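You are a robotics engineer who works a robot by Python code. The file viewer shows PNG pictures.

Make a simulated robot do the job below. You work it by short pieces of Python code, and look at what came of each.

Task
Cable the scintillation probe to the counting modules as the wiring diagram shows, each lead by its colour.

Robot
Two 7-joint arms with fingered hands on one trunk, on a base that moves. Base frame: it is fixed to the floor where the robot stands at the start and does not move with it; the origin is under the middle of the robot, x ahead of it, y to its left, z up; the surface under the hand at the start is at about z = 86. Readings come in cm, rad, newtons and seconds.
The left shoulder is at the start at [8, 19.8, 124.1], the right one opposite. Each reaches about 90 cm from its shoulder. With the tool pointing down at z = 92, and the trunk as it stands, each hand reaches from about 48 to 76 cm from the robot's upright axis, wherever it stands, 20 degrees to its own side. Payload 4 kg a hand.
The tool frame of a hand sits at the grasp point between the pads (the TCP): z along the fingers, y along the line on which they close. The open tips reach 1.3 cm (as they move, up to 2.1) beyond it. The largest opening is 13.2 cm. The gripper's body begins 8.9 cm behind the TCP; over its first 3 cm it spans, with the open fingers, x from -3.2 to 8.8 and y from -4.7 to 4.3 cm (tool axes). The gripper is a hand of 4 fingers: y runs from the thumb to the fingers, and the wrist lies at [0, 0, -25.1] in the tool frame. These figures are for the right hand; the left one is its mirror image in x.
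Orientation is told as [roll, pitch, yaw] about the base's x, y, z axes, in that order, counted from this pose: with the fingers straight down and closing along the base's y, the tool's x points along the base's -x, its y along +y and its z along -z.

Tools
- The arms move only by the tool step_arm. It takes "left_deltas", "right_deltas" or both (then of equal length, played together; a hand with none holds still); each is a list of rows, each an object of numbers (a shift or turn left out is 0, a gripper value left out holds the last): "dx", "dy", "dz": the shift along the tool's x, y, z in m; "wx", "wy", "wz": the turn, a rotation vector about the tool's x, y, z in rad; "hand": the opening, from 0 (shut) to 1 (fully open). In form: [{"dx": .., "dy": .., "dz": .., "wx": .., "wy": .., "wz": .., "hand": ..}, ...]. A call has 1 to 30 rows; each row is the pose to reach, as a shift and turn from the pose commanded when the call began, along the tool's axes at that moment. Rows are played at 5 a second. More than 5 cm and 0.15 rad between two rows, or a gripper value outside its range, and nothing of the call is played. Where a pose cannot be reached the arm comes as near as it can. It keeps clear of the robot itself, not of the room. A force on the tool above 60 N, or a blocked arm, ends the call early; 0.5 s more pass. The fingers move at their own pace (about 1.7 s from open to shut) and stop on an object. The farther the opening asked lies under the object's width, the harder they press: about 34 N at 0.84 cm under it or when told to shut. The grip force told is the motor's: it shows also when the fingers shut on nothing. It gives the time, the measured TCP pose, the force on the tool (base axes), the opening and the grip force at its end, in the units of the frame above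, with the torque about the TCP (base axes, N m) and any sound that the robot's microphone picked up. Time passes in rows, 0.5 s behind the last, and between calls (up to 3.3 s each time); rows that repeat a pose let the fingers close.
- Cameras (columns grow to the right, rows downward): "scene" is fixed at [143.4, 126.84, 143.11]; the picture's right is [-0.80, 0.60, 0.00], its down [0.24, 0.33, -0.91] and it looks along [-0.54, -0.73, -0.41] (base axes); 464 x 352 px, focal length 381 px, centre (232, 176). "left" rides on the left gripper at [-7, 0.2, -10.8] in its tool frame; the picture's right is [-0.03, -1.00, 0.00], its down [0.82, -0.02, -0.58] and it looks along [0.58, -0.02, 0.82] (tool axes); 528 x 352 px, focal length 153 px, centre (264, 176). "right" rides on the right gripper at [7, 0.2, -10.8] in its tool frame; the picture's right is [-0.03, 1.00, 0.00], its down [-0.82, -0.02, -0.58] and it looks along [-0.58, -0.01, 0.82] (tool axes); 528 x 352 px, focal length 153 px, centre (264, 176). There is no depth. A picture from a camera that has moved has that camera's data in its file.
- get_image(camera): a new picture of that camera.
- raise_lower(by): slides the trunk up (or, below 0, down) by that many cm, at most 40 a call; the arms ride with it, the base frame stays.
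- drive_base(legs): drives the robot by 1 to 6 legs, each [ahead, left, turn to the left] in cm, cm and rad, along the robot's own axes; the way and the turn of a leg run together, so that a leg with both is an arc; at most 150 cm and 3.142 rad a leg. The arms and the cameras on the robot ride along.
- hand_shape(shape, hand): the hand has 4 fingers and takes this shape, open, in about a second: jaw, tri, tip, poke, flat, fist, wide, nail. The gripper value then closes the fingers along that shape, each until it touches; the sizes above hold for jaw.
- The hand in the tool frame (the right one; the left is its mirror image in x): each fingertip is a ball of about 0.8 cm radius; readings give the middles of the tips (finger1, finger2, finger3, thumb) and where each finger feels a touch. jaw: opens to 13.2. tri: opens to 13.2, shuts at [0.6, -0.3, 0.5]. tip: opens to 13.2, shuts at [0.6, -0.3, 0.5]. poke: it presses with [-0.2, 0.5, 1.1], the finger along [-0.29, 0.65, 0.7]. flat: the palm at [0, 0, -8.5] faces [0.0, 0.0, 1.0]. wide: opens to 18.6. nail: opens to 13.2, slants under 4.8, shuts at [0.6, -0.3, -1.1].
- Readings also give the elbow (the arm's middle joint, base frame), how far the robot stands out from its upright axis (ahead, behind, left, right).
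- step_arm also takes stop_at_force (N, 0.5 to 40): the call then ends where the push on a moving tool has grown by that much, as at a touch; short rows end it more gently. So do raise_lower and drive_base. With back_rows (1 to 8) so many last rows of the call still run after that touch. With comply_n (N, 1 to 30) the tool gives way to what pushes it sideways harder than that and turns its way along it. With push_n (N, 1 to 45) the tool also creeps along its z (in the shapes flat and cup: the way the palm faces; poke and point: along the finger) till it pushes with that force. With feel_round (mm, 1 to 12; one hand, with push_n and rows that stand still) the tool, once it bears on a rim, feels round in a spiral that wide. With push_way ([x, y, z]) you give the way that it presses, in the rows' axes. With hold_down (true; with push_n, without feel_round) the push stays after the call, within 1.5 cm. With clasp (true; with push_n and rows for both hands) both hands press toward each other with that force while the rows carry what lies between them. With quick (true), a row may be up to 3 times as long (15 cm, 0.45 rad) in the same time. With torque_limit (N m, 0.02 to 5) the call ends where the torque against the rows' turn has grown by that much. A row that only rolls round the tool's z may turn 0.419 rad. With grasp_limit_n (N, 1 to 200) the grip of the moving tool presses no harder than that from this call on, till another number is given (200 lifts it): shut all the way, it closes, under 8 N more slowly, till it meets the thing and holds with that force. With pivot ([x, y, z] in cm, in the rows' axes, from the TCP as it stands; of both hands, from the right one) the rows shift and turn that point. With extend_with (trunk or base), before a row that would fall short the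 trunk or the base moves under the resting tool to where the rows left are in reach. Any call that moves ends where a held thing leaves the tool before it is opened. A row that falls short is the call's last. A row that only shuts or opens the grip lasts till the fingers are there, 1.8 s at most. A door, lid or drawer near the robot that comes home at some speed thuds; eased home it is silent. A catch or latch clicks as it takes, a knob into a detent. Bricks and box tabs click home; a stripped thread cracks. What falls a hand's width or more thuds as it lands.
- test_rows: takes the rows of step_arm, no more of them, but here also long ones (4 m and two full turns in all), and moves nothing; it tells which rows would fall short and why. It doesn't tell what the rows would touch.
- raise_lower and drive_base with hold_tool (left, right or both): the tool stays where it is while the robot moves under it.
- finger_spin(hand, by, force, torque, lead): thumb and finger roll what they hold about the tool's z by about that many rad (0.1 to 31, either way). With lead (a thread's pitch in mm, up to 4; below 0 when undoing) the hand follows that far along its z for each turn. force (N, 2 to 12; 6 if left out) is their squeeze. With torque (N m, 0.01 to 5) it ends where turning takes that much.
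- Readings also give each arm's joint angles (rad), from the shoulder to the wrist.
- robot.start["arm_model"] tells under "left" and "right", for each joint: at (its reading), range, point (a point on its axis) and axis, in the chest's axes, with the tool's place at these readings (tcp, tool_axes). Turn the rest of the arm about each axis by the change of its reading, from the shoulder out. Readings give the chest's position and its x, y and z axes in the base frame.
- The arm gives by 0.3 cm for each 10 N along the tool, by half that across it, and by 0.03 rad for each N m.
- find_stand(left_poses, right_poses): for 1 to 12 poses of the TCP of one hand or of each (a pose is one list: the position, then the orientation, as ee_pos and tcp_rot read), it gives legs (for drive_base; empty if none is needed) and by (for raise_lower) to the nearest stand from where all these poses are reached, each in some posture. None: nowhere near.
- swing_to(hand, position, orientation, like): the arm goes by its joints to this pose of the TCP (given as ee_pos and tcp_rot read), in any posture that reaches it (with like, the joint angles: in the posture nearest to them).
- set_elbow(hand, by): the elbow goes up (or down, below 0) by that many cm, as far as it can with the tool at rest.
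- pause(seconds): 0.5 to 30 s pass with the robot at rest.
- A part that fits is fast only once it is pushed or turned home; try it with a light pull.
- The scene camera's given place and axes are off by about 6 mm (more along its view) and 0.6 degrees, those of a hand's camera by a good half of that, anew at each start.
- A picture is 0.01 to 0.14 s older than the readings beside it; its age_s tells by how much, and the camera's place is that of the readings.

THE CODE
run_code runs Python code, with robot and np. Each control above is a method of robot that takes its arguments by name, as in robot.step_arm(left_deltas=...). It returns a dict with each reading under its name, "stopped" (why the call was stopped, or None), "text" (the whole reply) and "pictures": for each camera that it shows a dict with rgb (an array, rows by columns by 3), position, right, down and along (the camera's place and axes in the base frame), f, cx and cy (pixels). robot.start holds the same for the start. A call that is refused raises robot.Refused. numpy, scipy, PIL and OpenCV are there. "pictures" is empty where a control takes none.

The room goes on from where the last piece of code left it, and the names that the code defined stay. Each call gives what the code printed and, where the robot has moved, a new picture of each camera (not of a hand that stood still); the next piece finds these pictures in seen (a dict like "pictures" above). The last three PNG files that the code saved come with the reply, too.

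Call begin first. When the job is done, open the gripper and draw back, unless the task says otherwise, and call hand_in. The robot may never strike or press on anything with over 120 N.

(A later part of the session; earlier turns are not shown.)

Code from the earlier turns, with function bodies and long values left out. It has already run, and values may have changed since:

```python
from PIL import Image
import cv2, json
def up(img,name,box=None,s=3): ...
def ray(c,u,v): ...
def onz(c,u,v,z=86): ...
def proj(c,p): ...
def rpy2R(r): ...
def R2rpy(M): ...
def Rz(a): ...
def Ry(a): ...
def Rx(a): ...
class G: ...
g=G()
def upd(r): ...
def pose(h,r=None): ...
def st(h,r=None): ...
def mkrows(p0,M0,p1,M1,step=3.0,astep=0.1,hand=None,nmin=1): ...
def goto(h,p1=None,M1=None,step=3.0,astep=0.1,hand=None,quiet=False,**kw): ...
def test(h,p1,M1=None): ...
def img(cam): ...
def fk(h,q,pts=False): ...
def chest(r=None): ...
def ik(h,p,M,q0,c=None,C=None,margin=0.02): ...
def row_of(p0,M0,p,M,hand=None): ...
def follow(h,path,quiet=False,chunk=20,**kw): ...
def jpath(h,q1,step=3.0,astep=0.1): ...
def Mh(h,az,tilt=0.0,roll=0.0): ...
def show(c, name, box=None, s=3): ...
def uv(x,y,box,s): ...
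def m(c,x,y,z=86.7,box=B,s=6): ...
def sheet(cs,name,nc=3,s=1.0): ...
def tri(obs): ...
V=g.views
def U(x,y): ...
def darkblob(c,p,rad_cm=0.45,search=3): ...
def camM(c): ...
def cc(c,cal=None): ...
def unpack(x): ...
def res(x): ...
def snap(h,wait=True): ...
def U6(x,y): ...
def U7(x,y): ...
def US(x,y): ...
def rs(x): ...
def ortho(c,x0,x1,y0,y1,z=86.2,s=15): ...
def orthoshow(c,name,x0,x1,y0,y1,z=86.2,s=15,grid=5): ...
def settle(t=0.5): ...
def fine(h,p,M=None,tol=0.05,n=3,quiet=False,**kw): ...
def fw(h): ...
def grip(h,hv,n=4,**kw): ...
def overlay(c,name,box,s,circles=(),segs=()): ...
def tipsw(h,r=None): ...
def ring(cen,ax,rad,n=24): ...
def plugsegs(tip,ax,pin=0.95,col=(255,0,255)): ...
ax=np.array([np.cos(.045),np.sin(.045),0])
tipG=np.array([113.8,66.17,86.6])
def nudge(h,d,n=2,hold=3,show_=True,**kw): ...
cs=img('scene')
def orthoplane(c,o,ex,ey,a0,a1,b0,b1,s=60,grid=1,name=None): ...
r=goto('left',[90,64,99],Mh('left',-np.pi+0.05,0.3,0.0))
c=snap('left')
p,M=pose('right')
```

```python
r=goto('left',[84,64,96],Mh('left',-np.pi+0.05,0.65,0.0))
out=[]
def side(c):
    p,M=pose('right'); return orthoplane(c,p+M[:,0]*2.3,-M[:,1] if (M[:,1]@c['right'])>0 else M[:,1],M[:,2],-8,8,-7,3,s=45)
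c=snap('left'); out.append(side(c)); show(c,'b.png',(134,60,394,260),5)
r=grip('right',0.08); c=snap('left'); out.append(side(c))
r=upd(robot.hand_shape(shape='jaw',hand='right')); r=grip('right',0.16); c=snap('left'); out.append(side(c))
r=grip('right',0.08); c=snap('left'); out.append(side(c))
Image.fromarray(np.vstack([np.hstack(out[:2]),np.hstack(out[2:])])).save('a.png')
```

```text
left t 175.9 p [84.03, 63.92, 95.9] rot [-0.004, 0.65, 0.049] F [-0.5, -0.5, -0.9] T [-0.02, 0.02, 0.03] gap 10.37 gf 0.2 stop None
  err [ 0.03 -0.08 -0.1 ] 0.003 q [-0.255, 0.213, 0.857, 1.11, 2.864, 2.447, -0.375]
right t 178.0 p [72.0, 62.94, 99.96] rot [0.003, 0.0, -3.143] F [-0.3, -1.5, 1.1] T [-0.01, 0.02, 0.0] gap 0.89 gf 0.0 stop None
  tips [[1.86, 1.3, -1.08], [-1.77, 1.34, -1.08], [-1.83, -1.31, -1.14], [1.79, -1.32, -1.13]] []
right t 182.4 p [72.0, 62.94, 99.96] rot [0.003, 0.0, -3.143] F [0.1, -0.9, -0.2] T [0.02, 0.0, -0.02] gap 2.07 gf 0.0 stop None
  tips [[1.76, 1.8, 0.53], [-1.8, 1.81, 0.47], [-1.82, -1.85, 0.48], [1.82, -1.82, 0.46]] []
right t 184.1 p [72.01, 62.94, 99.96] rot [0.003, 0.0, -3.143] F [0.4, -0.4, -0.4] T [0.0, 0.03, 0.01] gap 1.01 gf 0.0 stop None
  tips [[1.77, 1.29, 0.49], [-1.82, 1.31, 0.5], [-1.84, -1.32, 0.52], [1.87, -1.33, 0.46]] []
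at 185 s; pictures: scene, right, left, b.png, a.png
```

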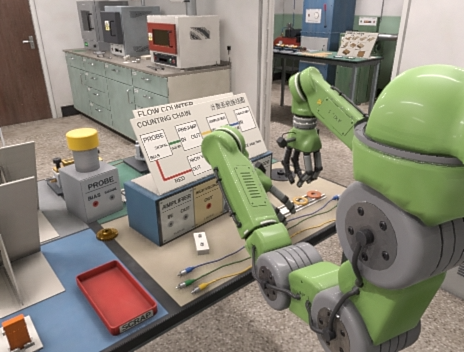

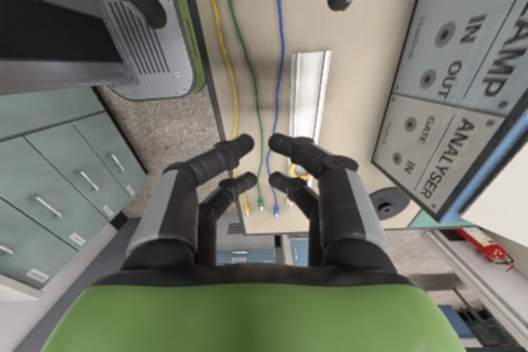

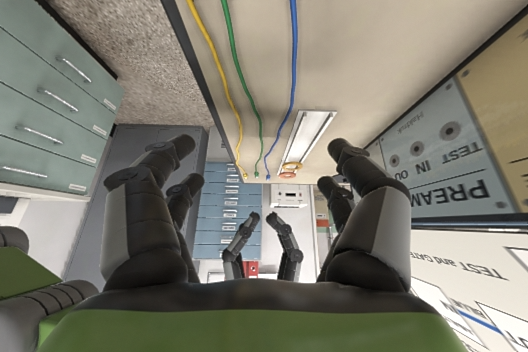

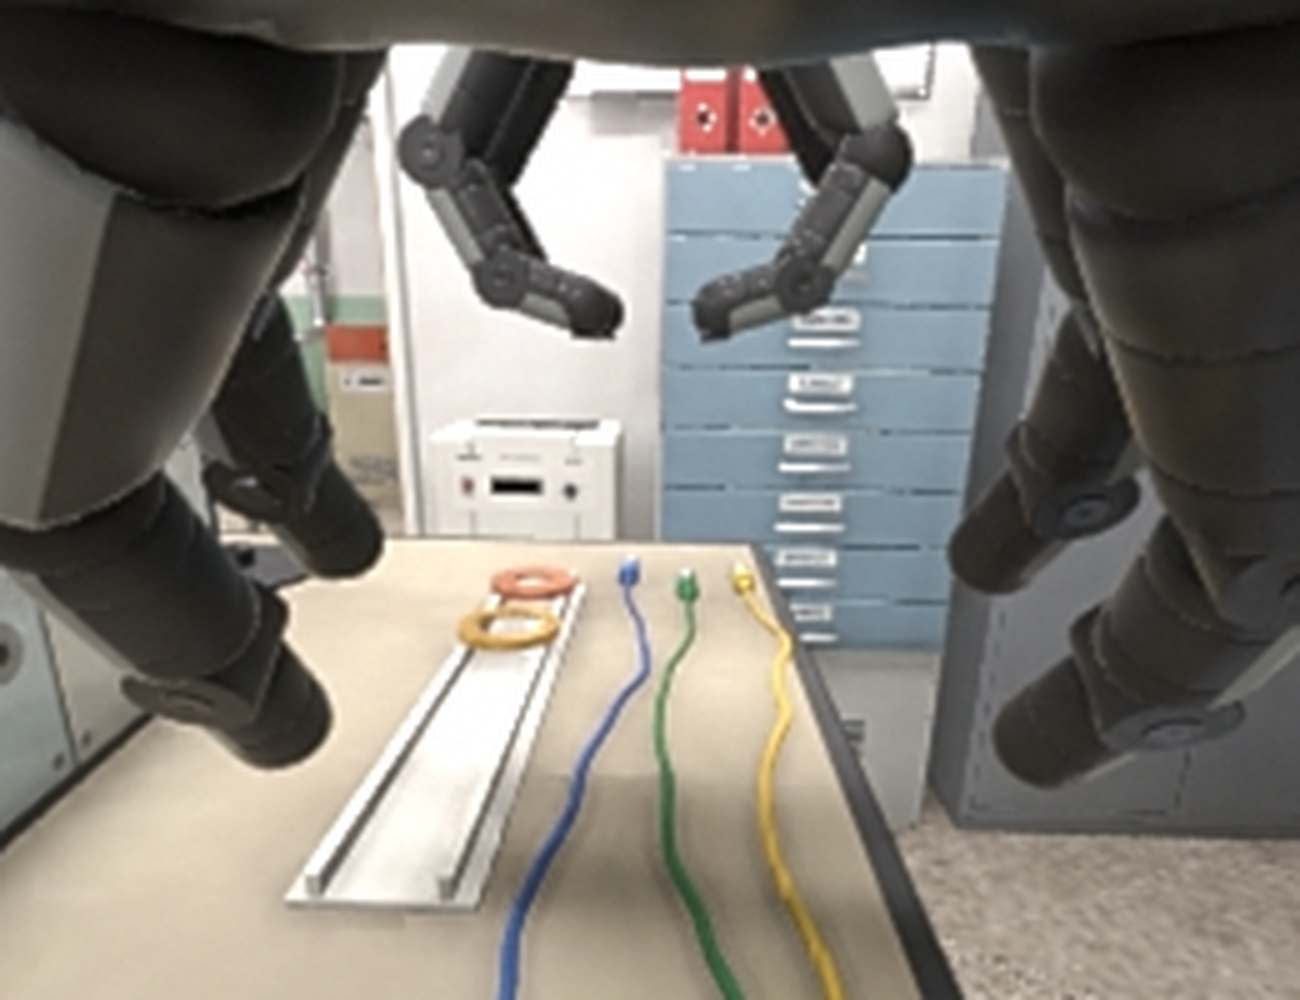

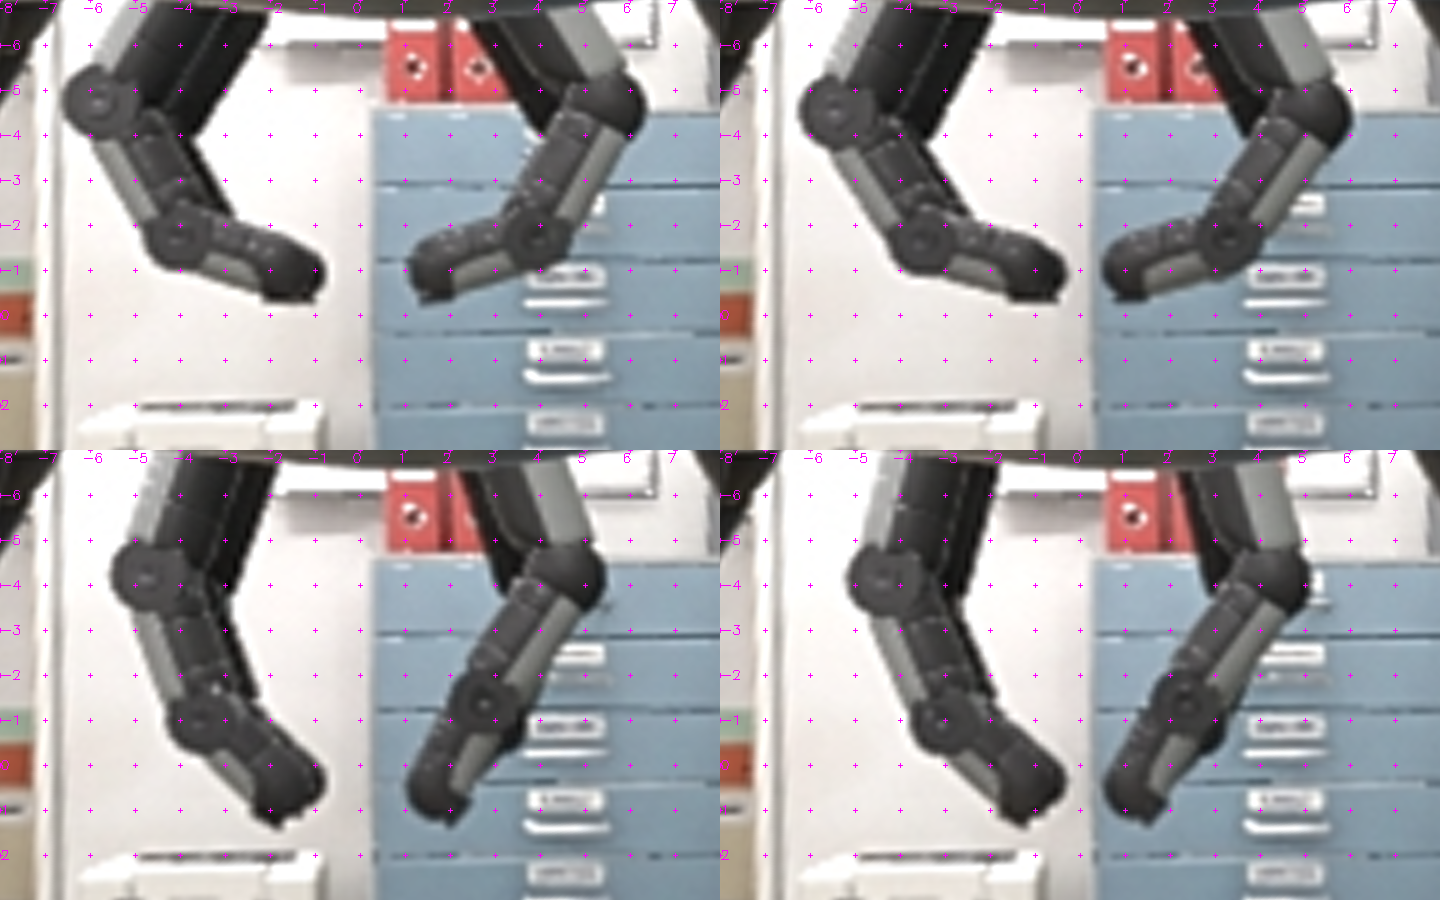

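```python
r=goto('left',[95,64,99],Mh('left',-2.4,0.3),quiet=True)
r=goto('left',[104,65,98],Mh('left',-1.4,0.1),quiet=True)
r=goto('left',[106,66,96],Mh('left',0.0,0.0))
r=upd(robot.hand_shape(shape='nail',hand='right')); r=grip('right',0.15)
r=goto('right',[56,64,95],Mh('right',np.pi+0.04),quiet=True)
fine('right',np.array([56,63.9,89.5]),Mh('right',np.pi+0.04))
c=snap('right'); cl=snap('left',False)
axr=np.array([np.cos(np.pi+0.04),np.sin(np.pi+0.04),0]); tipR=np.array([50.9,63.65,86.6])
overlay(c,'a.png',(184,110,344,260),8,[(q,0.8,(0,255,255)) for q in tipsw('right')],plugsegs(tipR,axr));
orthoshow(c,'b.png',47,62,57,71,z=86.6,s=70,grid=1);
orthoshow(cl,'c.png',98,118,58,74,z=86.6,s=50,grid=1);
```

```text
left t 192.7 p [106.07, 65.94, 96.16] rot [0.002, 0.0, 3.139] F [0.0, -0.2, 0.5] T [-0.01, 0.0, 0.0] gap 10.37 gf 0.1 stop None
  err [ 0.07 -0.06  0.16] 0.003 q [-0.112, -0.044, 1.484, 0.63, 1.826, 2.882, 1.887]
right t 197.0 p [72.01, 62.97, 99.94] rot [0.003, 0.0, -3.143] F [-0.9, 0.2, 0.3] T [0.04, -0.02, 0.0] gap 1.92 gf 0.0 stop None
  tips [[1.85, 1.81, -1.05], [-1.8, 1.69, -1.07], [-1.74, -1.62, -1.08], [1.79, -1.86, -1.1]] []
right t 202.9 p [56.01, 64.09, 89.61] rot [0.003, -0.002, -3.097] F [-0.8, 0.0, 0.7] T [0.0, 0.01, -0.01] gap 1.99 gf 0.0 stop None
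  err [0.01 0.19 0.11] q [0.335, -0.007, 1.293, 0.648, 2.155, 2.501, 1.824]
at 203 s; pictures: scene, right, left, a.png, b.png, c.png
```

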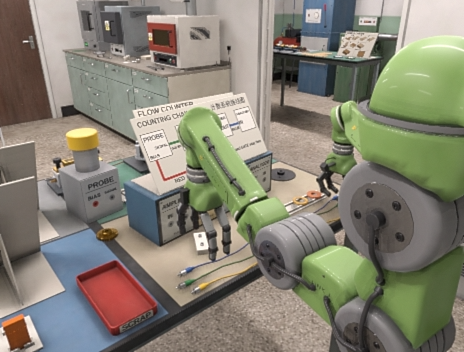

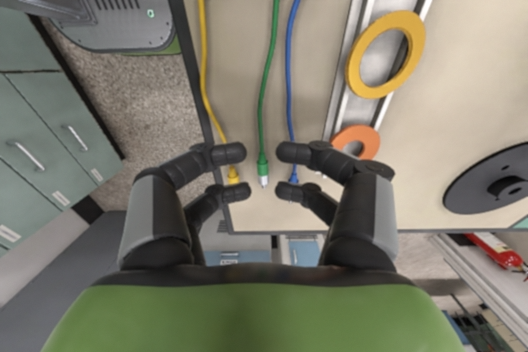

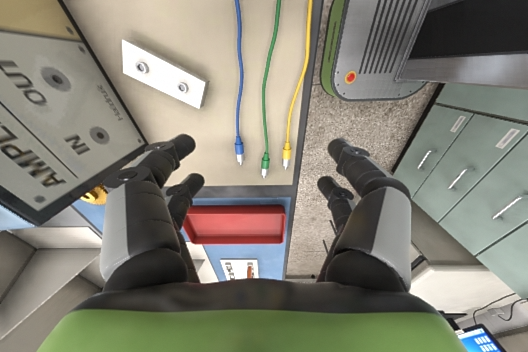

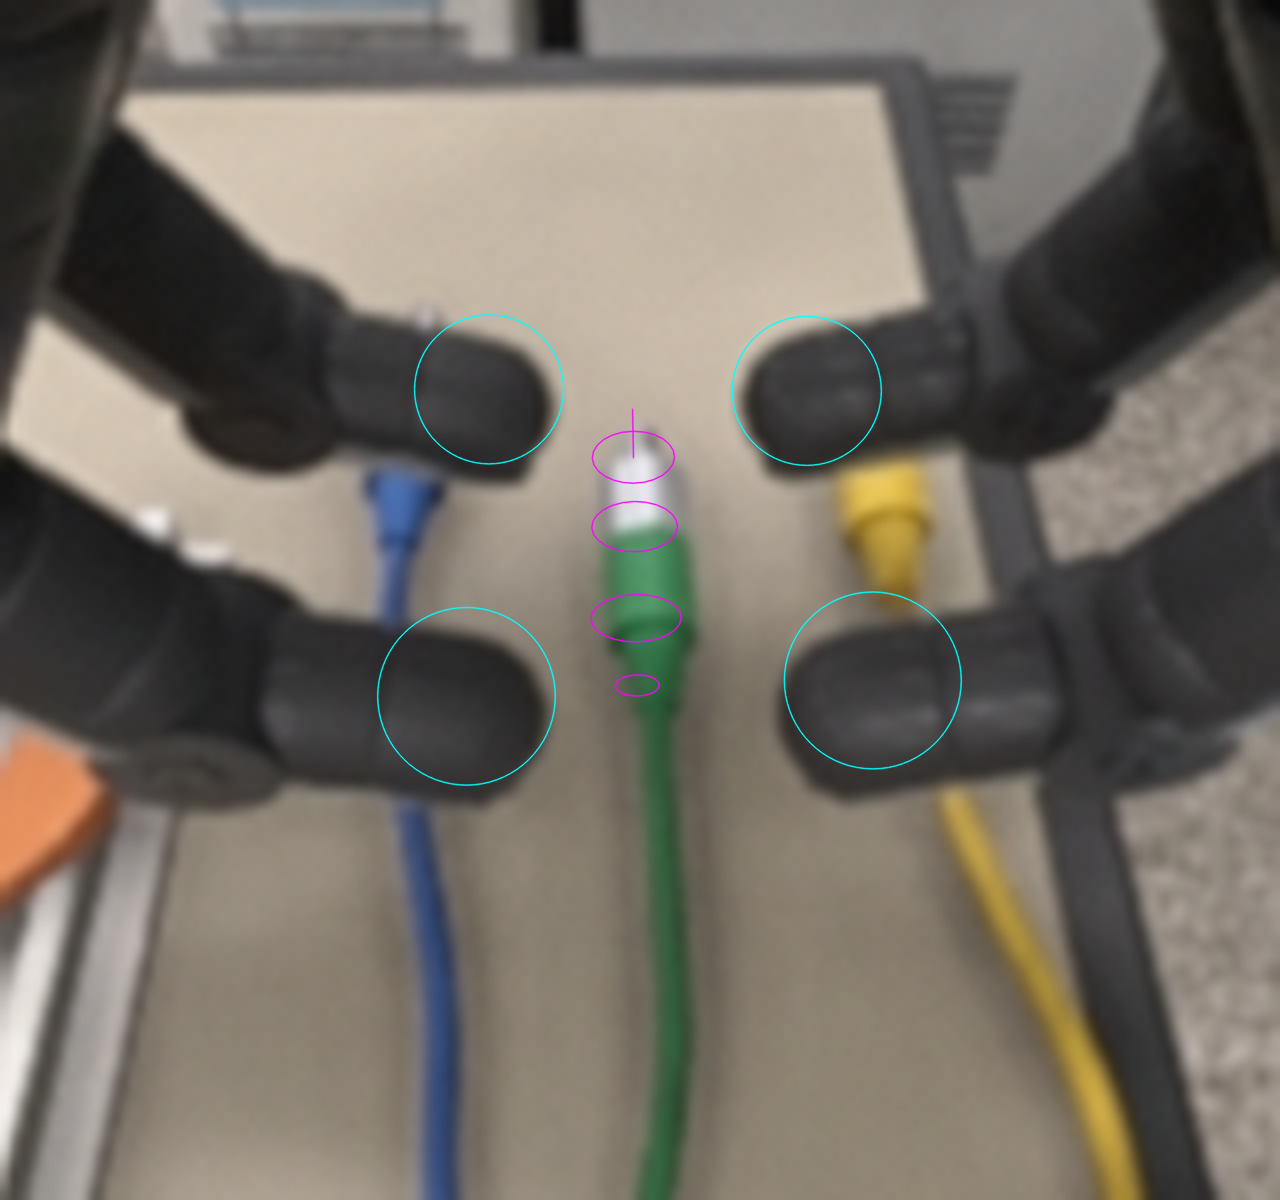

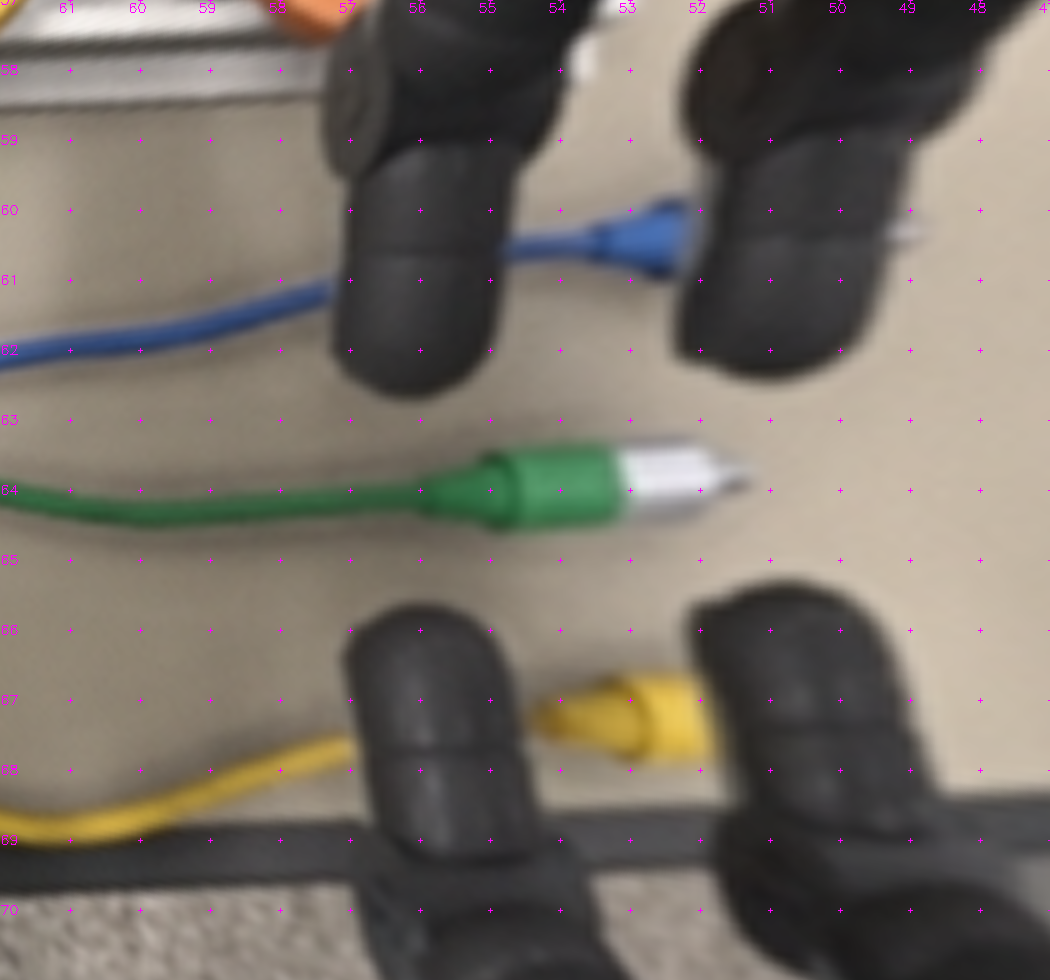

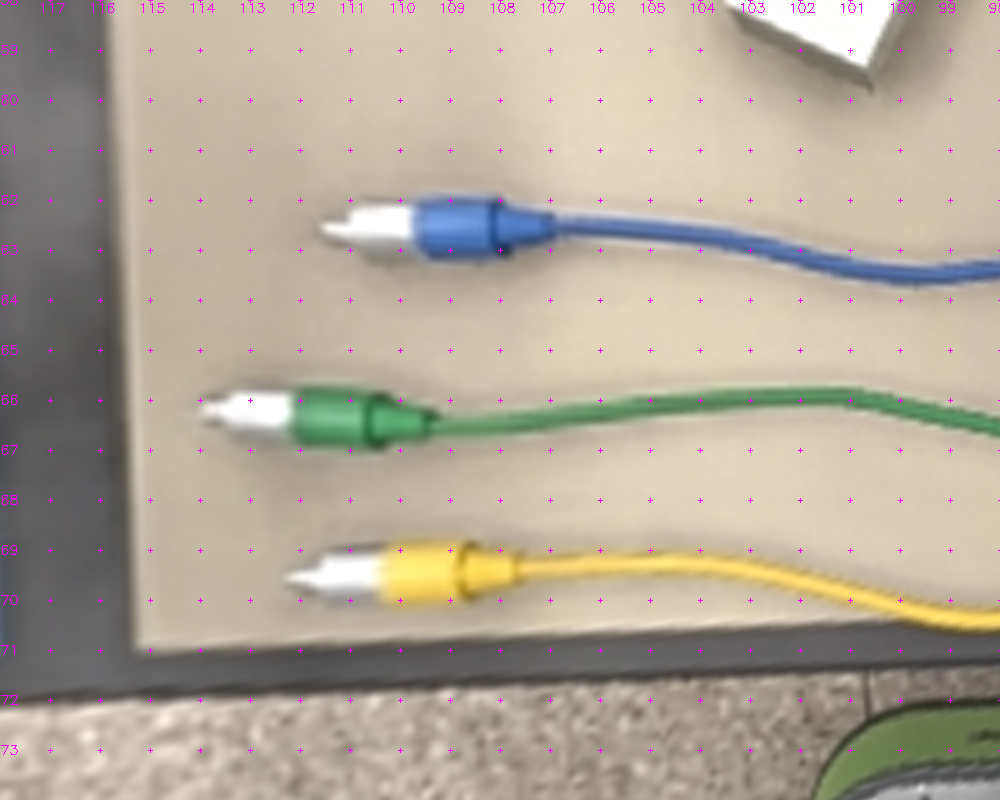

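```python
# add fingertip constraints to the calibration
cRn=c
fob={'right':[((-1.8,1.78,-1.1),(484,404)),((-1.8,-1.78,-1.1),(811,402)),((1.8,1.78,-1.1),(466,713)),((1.8,-1.78,-1.1),(861,710))],
     'left':[((1.8,-1.75,0.5),(507,468)),((1.8,1.75,0.5),(815,472)),((-1.8,-1.75,0.5),(488,763)),((-1.8,1.75,0.5),(833,768))]}
raw={}
for h in ('left','right'):
    settle(); rr_=robot.get_image(camera=h)['pictures'][h]; p,M=pose(h)
    raw[h]=dict(position=M.T@(rr_['position']-p),right=M.T@rr_['right'],down=M.T@rr_['down'],along=M.T@rr_['along'],f=rr_['f'],cx=264,cy=176,h=h)
    print(h,raw[h]['position'].round(3))
for h in fob:
    print(h,[(proj(cc(raw[h]),p)-np.array(uv(*q,(184,110),8))).round(1) for p,q in fob[h]])
```

```text
left [ -6.969   0.179 -10.9  ]
right [  7.171   0.353 -10.793]
right [array([-0.8,  1.7]), array([-1.3,  2. ]), array([-0.5,  3. ]), array([-0.4,  3.5])]
left [array([-0.7, -1.1]), array([-0.3, -1.5]), array([ 0.8, -0.5]), array([-0.8, -1. ])]
at 204 s; pictures: scene
```

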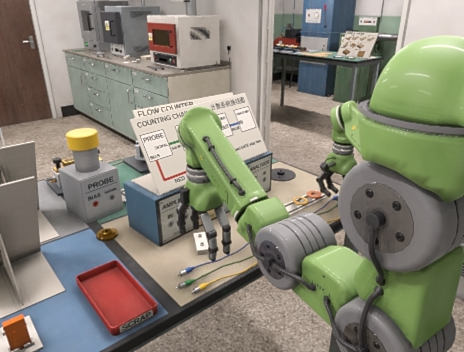

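```python
MT={}
for h in ('left','right'):
    vs=[c_ for c_ in V if c_['h']==h]
    Mm=np.mean([c_['tM'].T@camM(c_) for c_ in vs],0); U_,_,Vt=np.linalg.svd(Mm); Mm=U_@Vt
    pm=np.array([-7.0 if h=='left' else 7.0,0.22,-10.82])
    MT[h]=cc(dict(position=pm,right=Mm[:,0],down=Mm[:,1],along=Mm[:,2],f=152.9,cx=264,cy=176,h=h))
    print(h,MT[h]['position'].round(3),[(proj(MT[h],p)-np.array(uv(*q,(184,110),8))).round(1) for p,q in fob[h]])
def toolfrom(c):
    m_=MT[c['h']]; M=camM(c)@camM(m_).T; return c['position']-M@m_['position'],M
def toolcam(c): return dict(MT[c['h']],rgb=c['rgb'])
print(toolfrom(cRn)[0],pose('right')[0])
r=grip('right',0.135)
p=toolfrom(snap('right'))[0]
r=nudge('right',[56.0-p[0],64.05-p[1],86.4-p[2]],n=5,hold=3)
c=snap('right'); print(toolfrom(c)[0])
overlay(toolcam(c),'a.png',(184,110,344,260),8,[(q,0.8,(0,255,255)) for q in g.last['right_fingertips']],plugsegs([-4.95,0,-0.2],[-1,0,0]));
```

```text
left [ -6.862  -0.1   -10.52 ] [array([-0.2, -0.1]), array([ 0. , -0.5]), array([1.4, 0.5]), array([-0.4,  0. ])]
right [  6.908   0.248 -10.921] [array([ 0.8, -0.2]), array([0. , 0.2]), array([1.4, 0.5]), array([1.1, 1.1])]
[56.19516372 63.97121992 89.56802686] [56.01 64.1  89.61]
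right t 205.3 p [56.01, 64.1, 89.61] rot [0.003, -0.002, -3.097] F [-0.1, -0.6, -0.1] T [0.01, 0.01, 0.03] gap 1.72 gf 0.1 stop None
  tips [[1.85, 1.67, -1.12], [-1.84, 1.68, -1.08], [-1.81, -1.57, -1.12], [1.79, -1.68, -1.1]] []
right [55.84, 64.06, 86.38] [0.002, -0.002, -3.097] meanF [-0.04, 0.11, -0.02] T [-0.02, 0.01, -0.02] gap 1.73  []
[55.99826555 64.13891959 86.34253106]
at 208 s; pictures: scene, right, a.png
```

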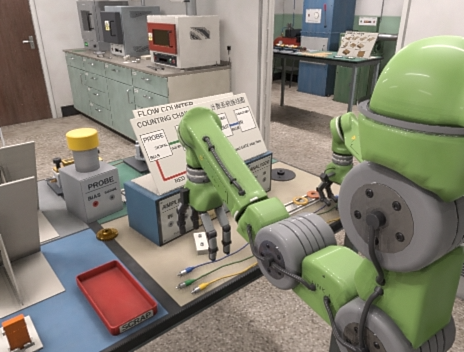

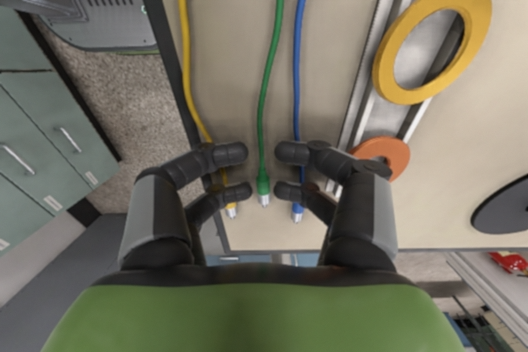

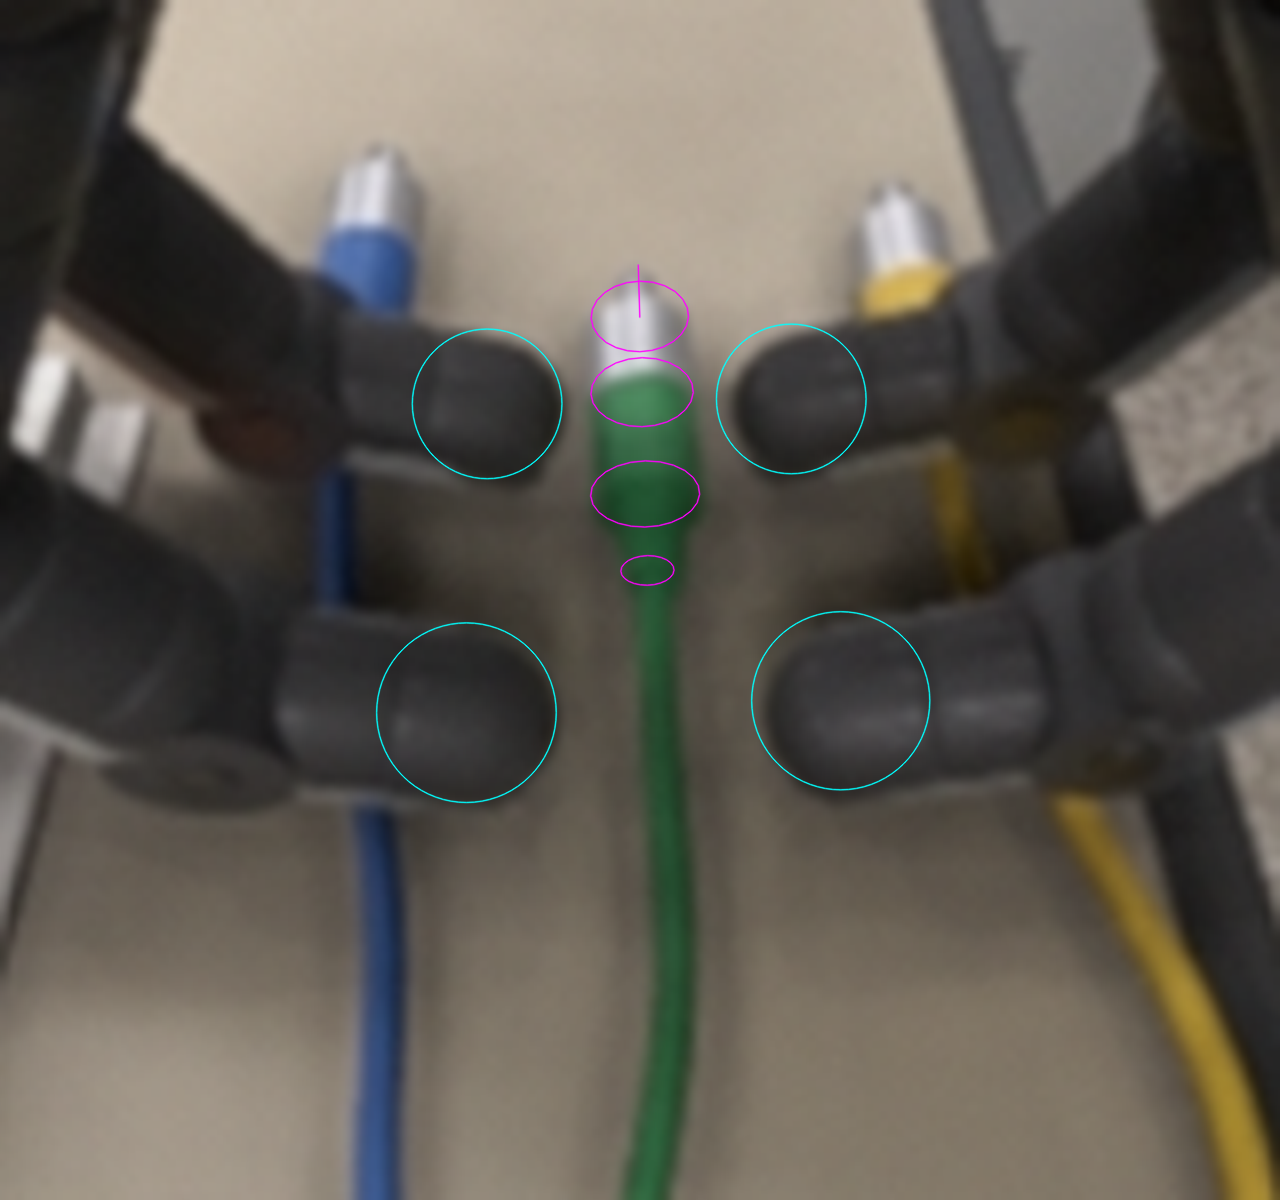

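```python
def rep(h,r=None):
    r=r or g.last
    print(h,'t',r['time'],r[h+'_ee_pos'],r[h+'_tcp_rot'],'F',r.get(h+'_mean force',r[h+'_contact_force']),'T',r[h+'_wrist_torque'],'gap',r[h+'_finger_gap'],'gf',r[h+'_grasp_force'],r['stopped'] or '')
    print('   tips',r[h+'_fingertips'],[l for l in r['text'].split('\n') if any(w in l for w in ('touch','sound','heard','click','push','felt'))])
r=nudge('right',[0.15,-0.03,-0.25],hold=2)
r=upd(robot.step_arm(right_deltas=[{}]*6,push_n=3)); rep('right')
c=snap('right',False)
overlay(toolcam(c),'a.png',(184,110,344,260),8,[(q,0.8,(0,255,255)) for q in g.last['right_fingertips']],plugsegs([-4.9,0,-0.9],[-1,0,0]));
```

```text
right [56.13, 64.03, 86.04] [0.002, -0.002, -3.097] meanF [0.19, -0.09, 0.35] T [0.02, 0.01, -0.01] gap 1.71  ['right_touch: [-, -, [-2.03, -3.33, -0.83], -]']
right t 211.0 [56.14, 63.95, 85.72] [0.001, -0.003, -3.097] F [0.5, 0.05, 1.87] T [0.08, 0.06, -0.04] gap 1.76 gf 0.1 
   tips [[1.85, 1.67, -1.12], [-1.84, 1.68, -1.08], [-1.85, -1.72, -1.05], [1.79, -1.68, -1.1]] ['right_touch: [-, -, [-2.16, -3.4, -0.9], -]']
at 211 s; pictures: scene, right, a.png
```

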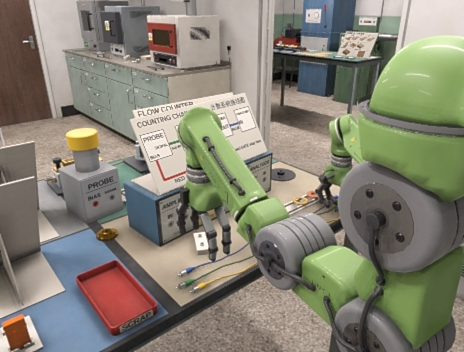

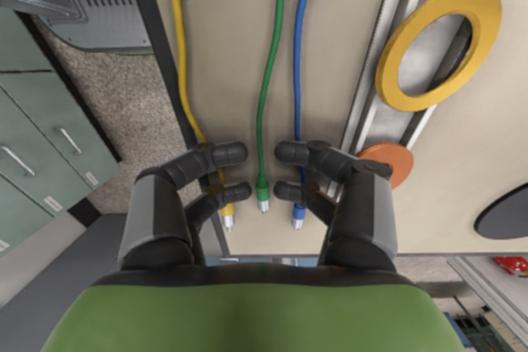

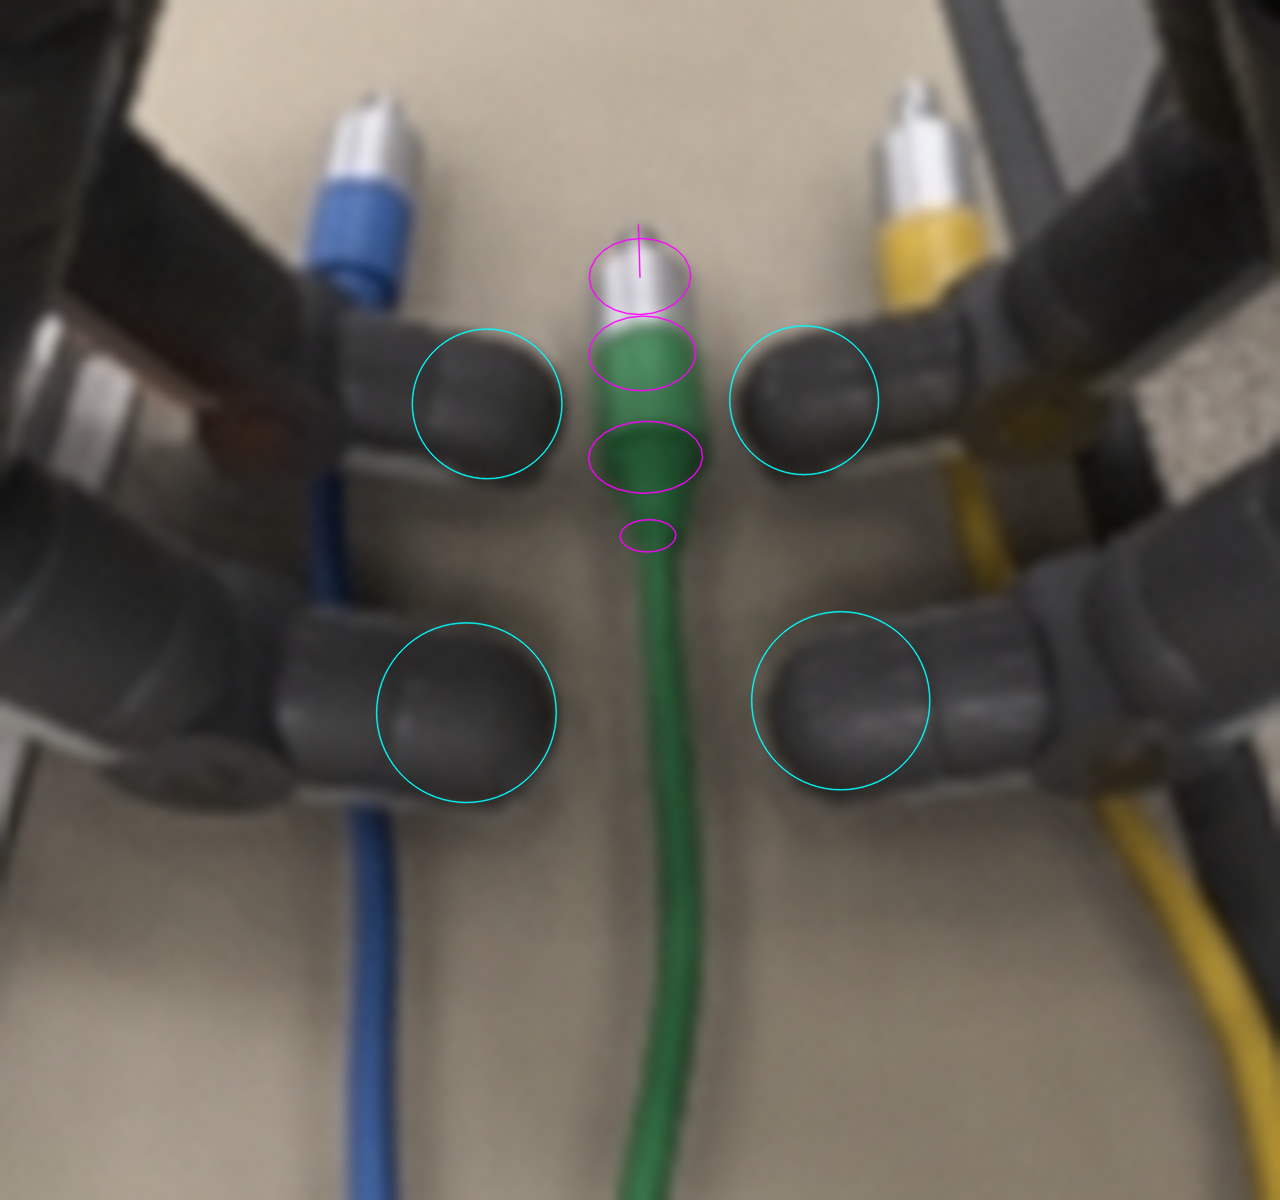

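```python
r=upd(robot.step_arm(right_deltas=[{}]*3,push_n=4)); rep('right')
r=upd(robot.step_arm(right_deltas=[{'hand':0.0}]*6,push_n=3,grasp_limit_n=5)); rep('right')
c=snap('right',False)
overlay(toolcam(c),'a.png',(204,130,324,250),8,[(q,0.8,(0,255,255)) for q in g.last['right_fingertips']],plugsegs([-4.9,0,-0.9],[-1,0,0]));
r=nudge('right',[0,0,2.4],n=3,hold=4); rep('right')
c=snap('right',False)
overlay(toolcam(c),'b.png',(204,130,324,250),8,[(q,0.8,(0,255,255)) for q in g.last['right_fingertips']],plugsegs([-4.9,0,-0.9],[-1,0,0]));
```

```text
right t 212.1 [56.13, 63.99, 85.7] [0.003, -0.004, -3.097] F [1.26, -0.62, 3.51] T [0.09, 0.09, -0.02] gap 1.76 gf 0.1 
   tips [[1.85, 1.67, -1.12], [-1.84, 1.68, -1.08], [-1.85, -1.72, -1.05], [1.79, -1.68, -1.1]] ['right_touch: [-, -, [-2.22, -3.28, -0.99], -]']
right t 214.6 [56.07, 64.17, 85.79] [0.003, -0.003, -3.097] F [0.54, 0.36, 2.99] T [0.03, 0.08, -0.03] gap 0.2 gf 4.9 
   tips [[1.79, 0.6, -0.98], [-1.85, 1.06, -1.21], [-1.81, -1.22, -1.19], [1.87, -0.79, -1.03]] ['right_touch: [-, [-1.91, 0.54, -1.08], [-1.93, -1.01, -0.86], -]']
right [56.06, 64.01, 88.14] [0.003, -0.001, -3.097] meanF [0.28, -0.14, 0.15] T [-0.02, 0.0, -0.01] gap 0.2  ['right_touch: [-, [-2.01, 0.58, -0.64], [-1.88, -0.58, -0.87], -]']
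right t 216.3 [56.06, 64.01, 88.14] [0.003, -0.001, -3.097] F [0.28, -0.14, 0.15] T [-0.02, 0.0, -0.01] gap 0.2 gf 2.8 
   tips [[1.79, 0.6, -0.98], [-1.85, 1.06, -1.21], [-1.81, -1.22, -1.19], [1.87, -0.79, -1.03]] ['right_touch: [-, [-2.01, 0.58, -0.64], [-1.88, -0.58, -0.87], -]']
at 216 s; pictures: scene, right, a.png, b.png
```

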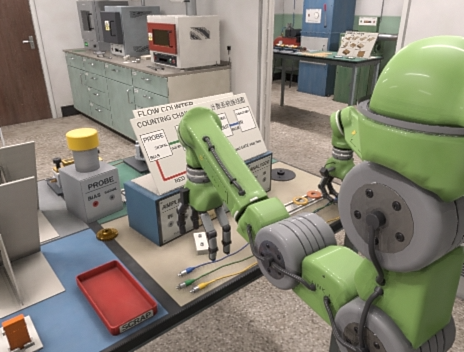

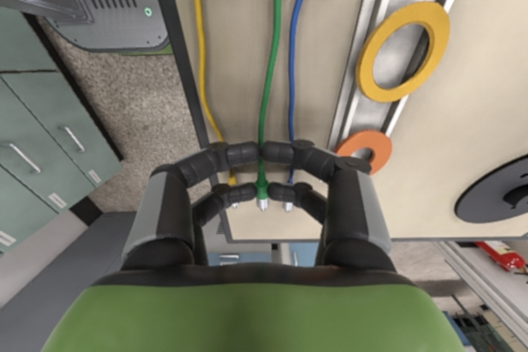

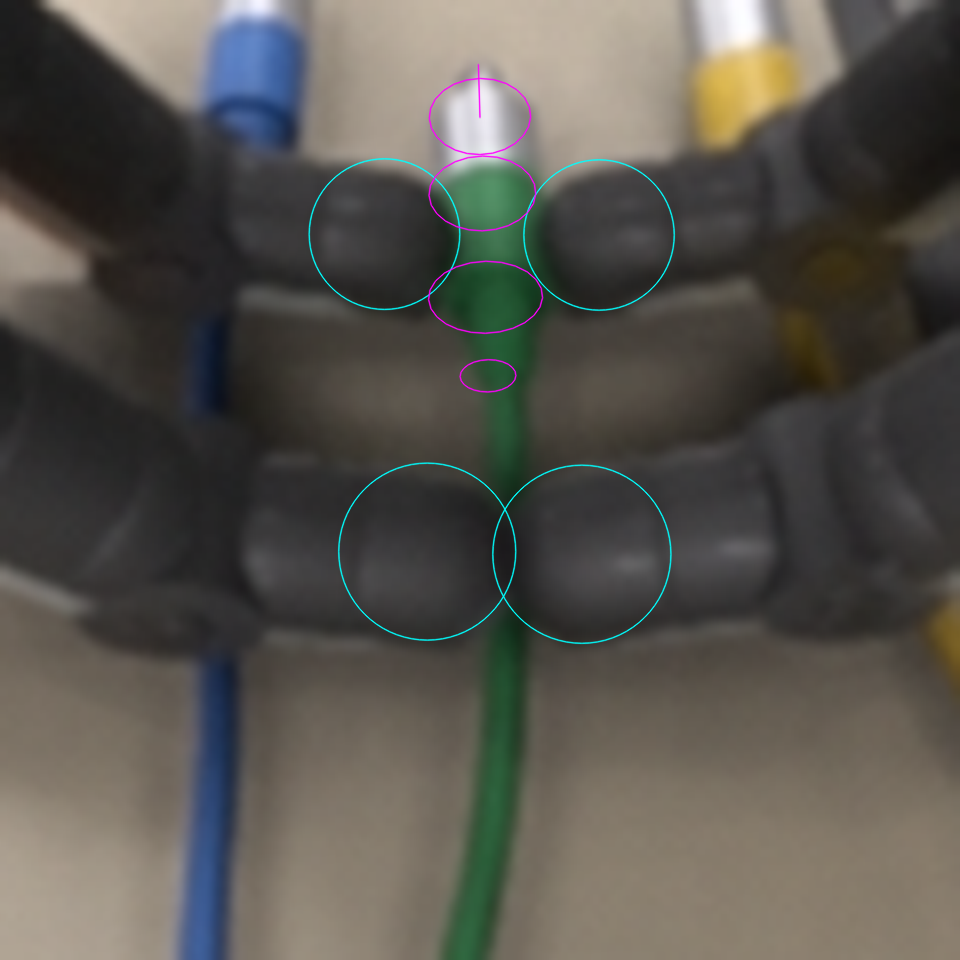

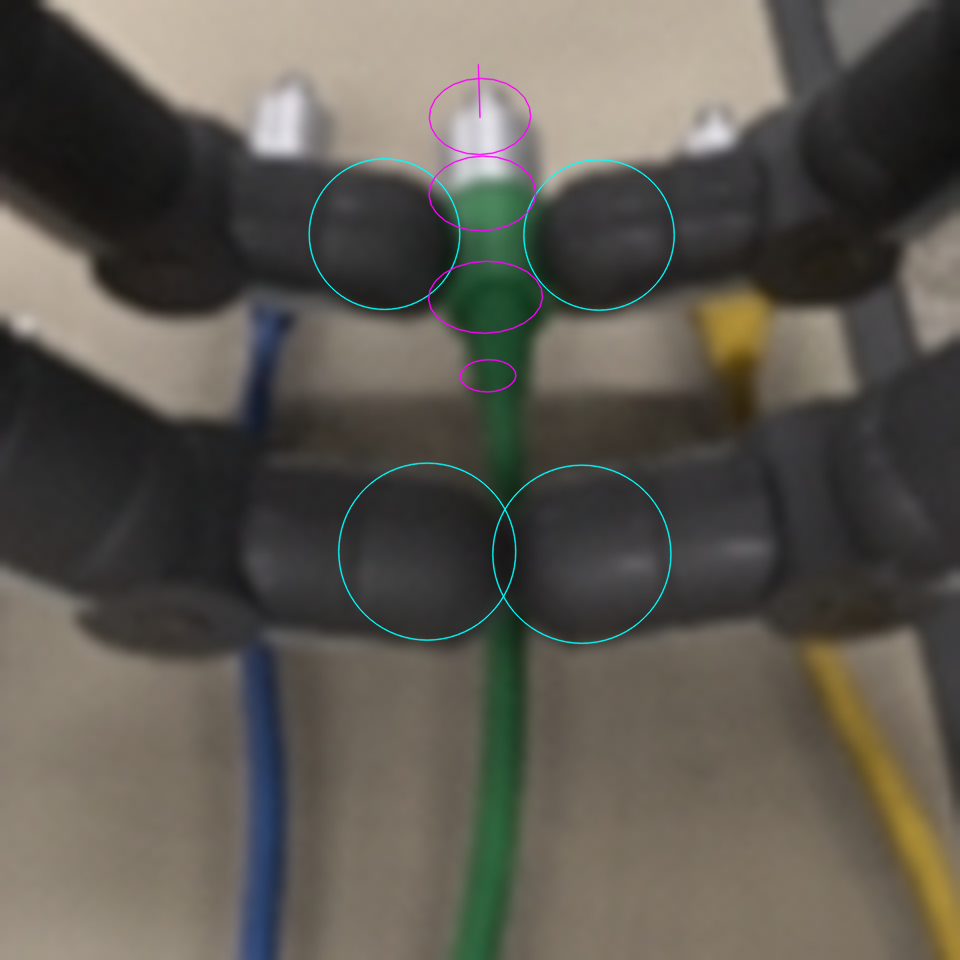

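```python
def hold_view(h,name,tip=None,ax=None):
    c=snap(h,False); f=fw(h)
    tip=f*4.9+[0,0,-0.8] if tip is None else tip; ax=f if ax is None else ax
    overlay(toolcam(c),name,(204,120,324,240),8,[],plugsegs(tip,ax)); return c
r=upd(robot.step_arm(right_deltas=[{'hand':0.0}]*5,grasp_limit_n=10)); rep('right')
c=hold_view('right','a.png')
r=nudge('right',[-6.6,0.5,0.5],n=12,hold=2); rep('right')
cl=snap('left'); orthoshow(cl,'c.png',92,116,58,74,z=86.6,s=50,grid=1);
c=hold_view('right','b.png')
```

```text
right t 217.4 [56.05, 64.01, 88.16] [0.004, -0.002, -3.097] F [0.08, 0.18, 0.58] T [0.01, -0.07, 0.01] gap 0.14 gf 4.6 
   tips [[1.79, 0.6, -0.98], [-1.87, 1.12, -1.02], [-1.79, -1.25, -1.07], [1.87, -0.79, -1.03]] ['right_touch: [-, [-2.02, 0.49, -0.66], [-1.81, -0.55, -0.69], -]']
right [49.4, 64.58, 88.61] [0.002, -0.002, -3.097] meanF [0.63, -0.68, -0.04] T [0.01, -0.04, 0.01] gap 0.14  ['right_touch: [-, [-1.96, 0.52, -0.69], [-1.78, -0.64, -0.59], -]']
right t 220.3 [49.4, 64.58, 88.61] [0.002, -0.002, -3.097] F [0.63, -0.68, -0.04] T [0.01, -0.04, 0.01] gap 0.14 gf 4.4 
   tips [[1.79, 0.6, -0.98], [-1.87, 1.12, -1.02], [-1.79, -1.25, -1.07], [1.86, -0.81, -1.0]] ['right_touch: [-, [-1.96, 0.52, -0.69], [-1.78, -0.64, -0.59], -]']
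at 221 s; pictures: scene, right, a.png, c.png, b.png
```

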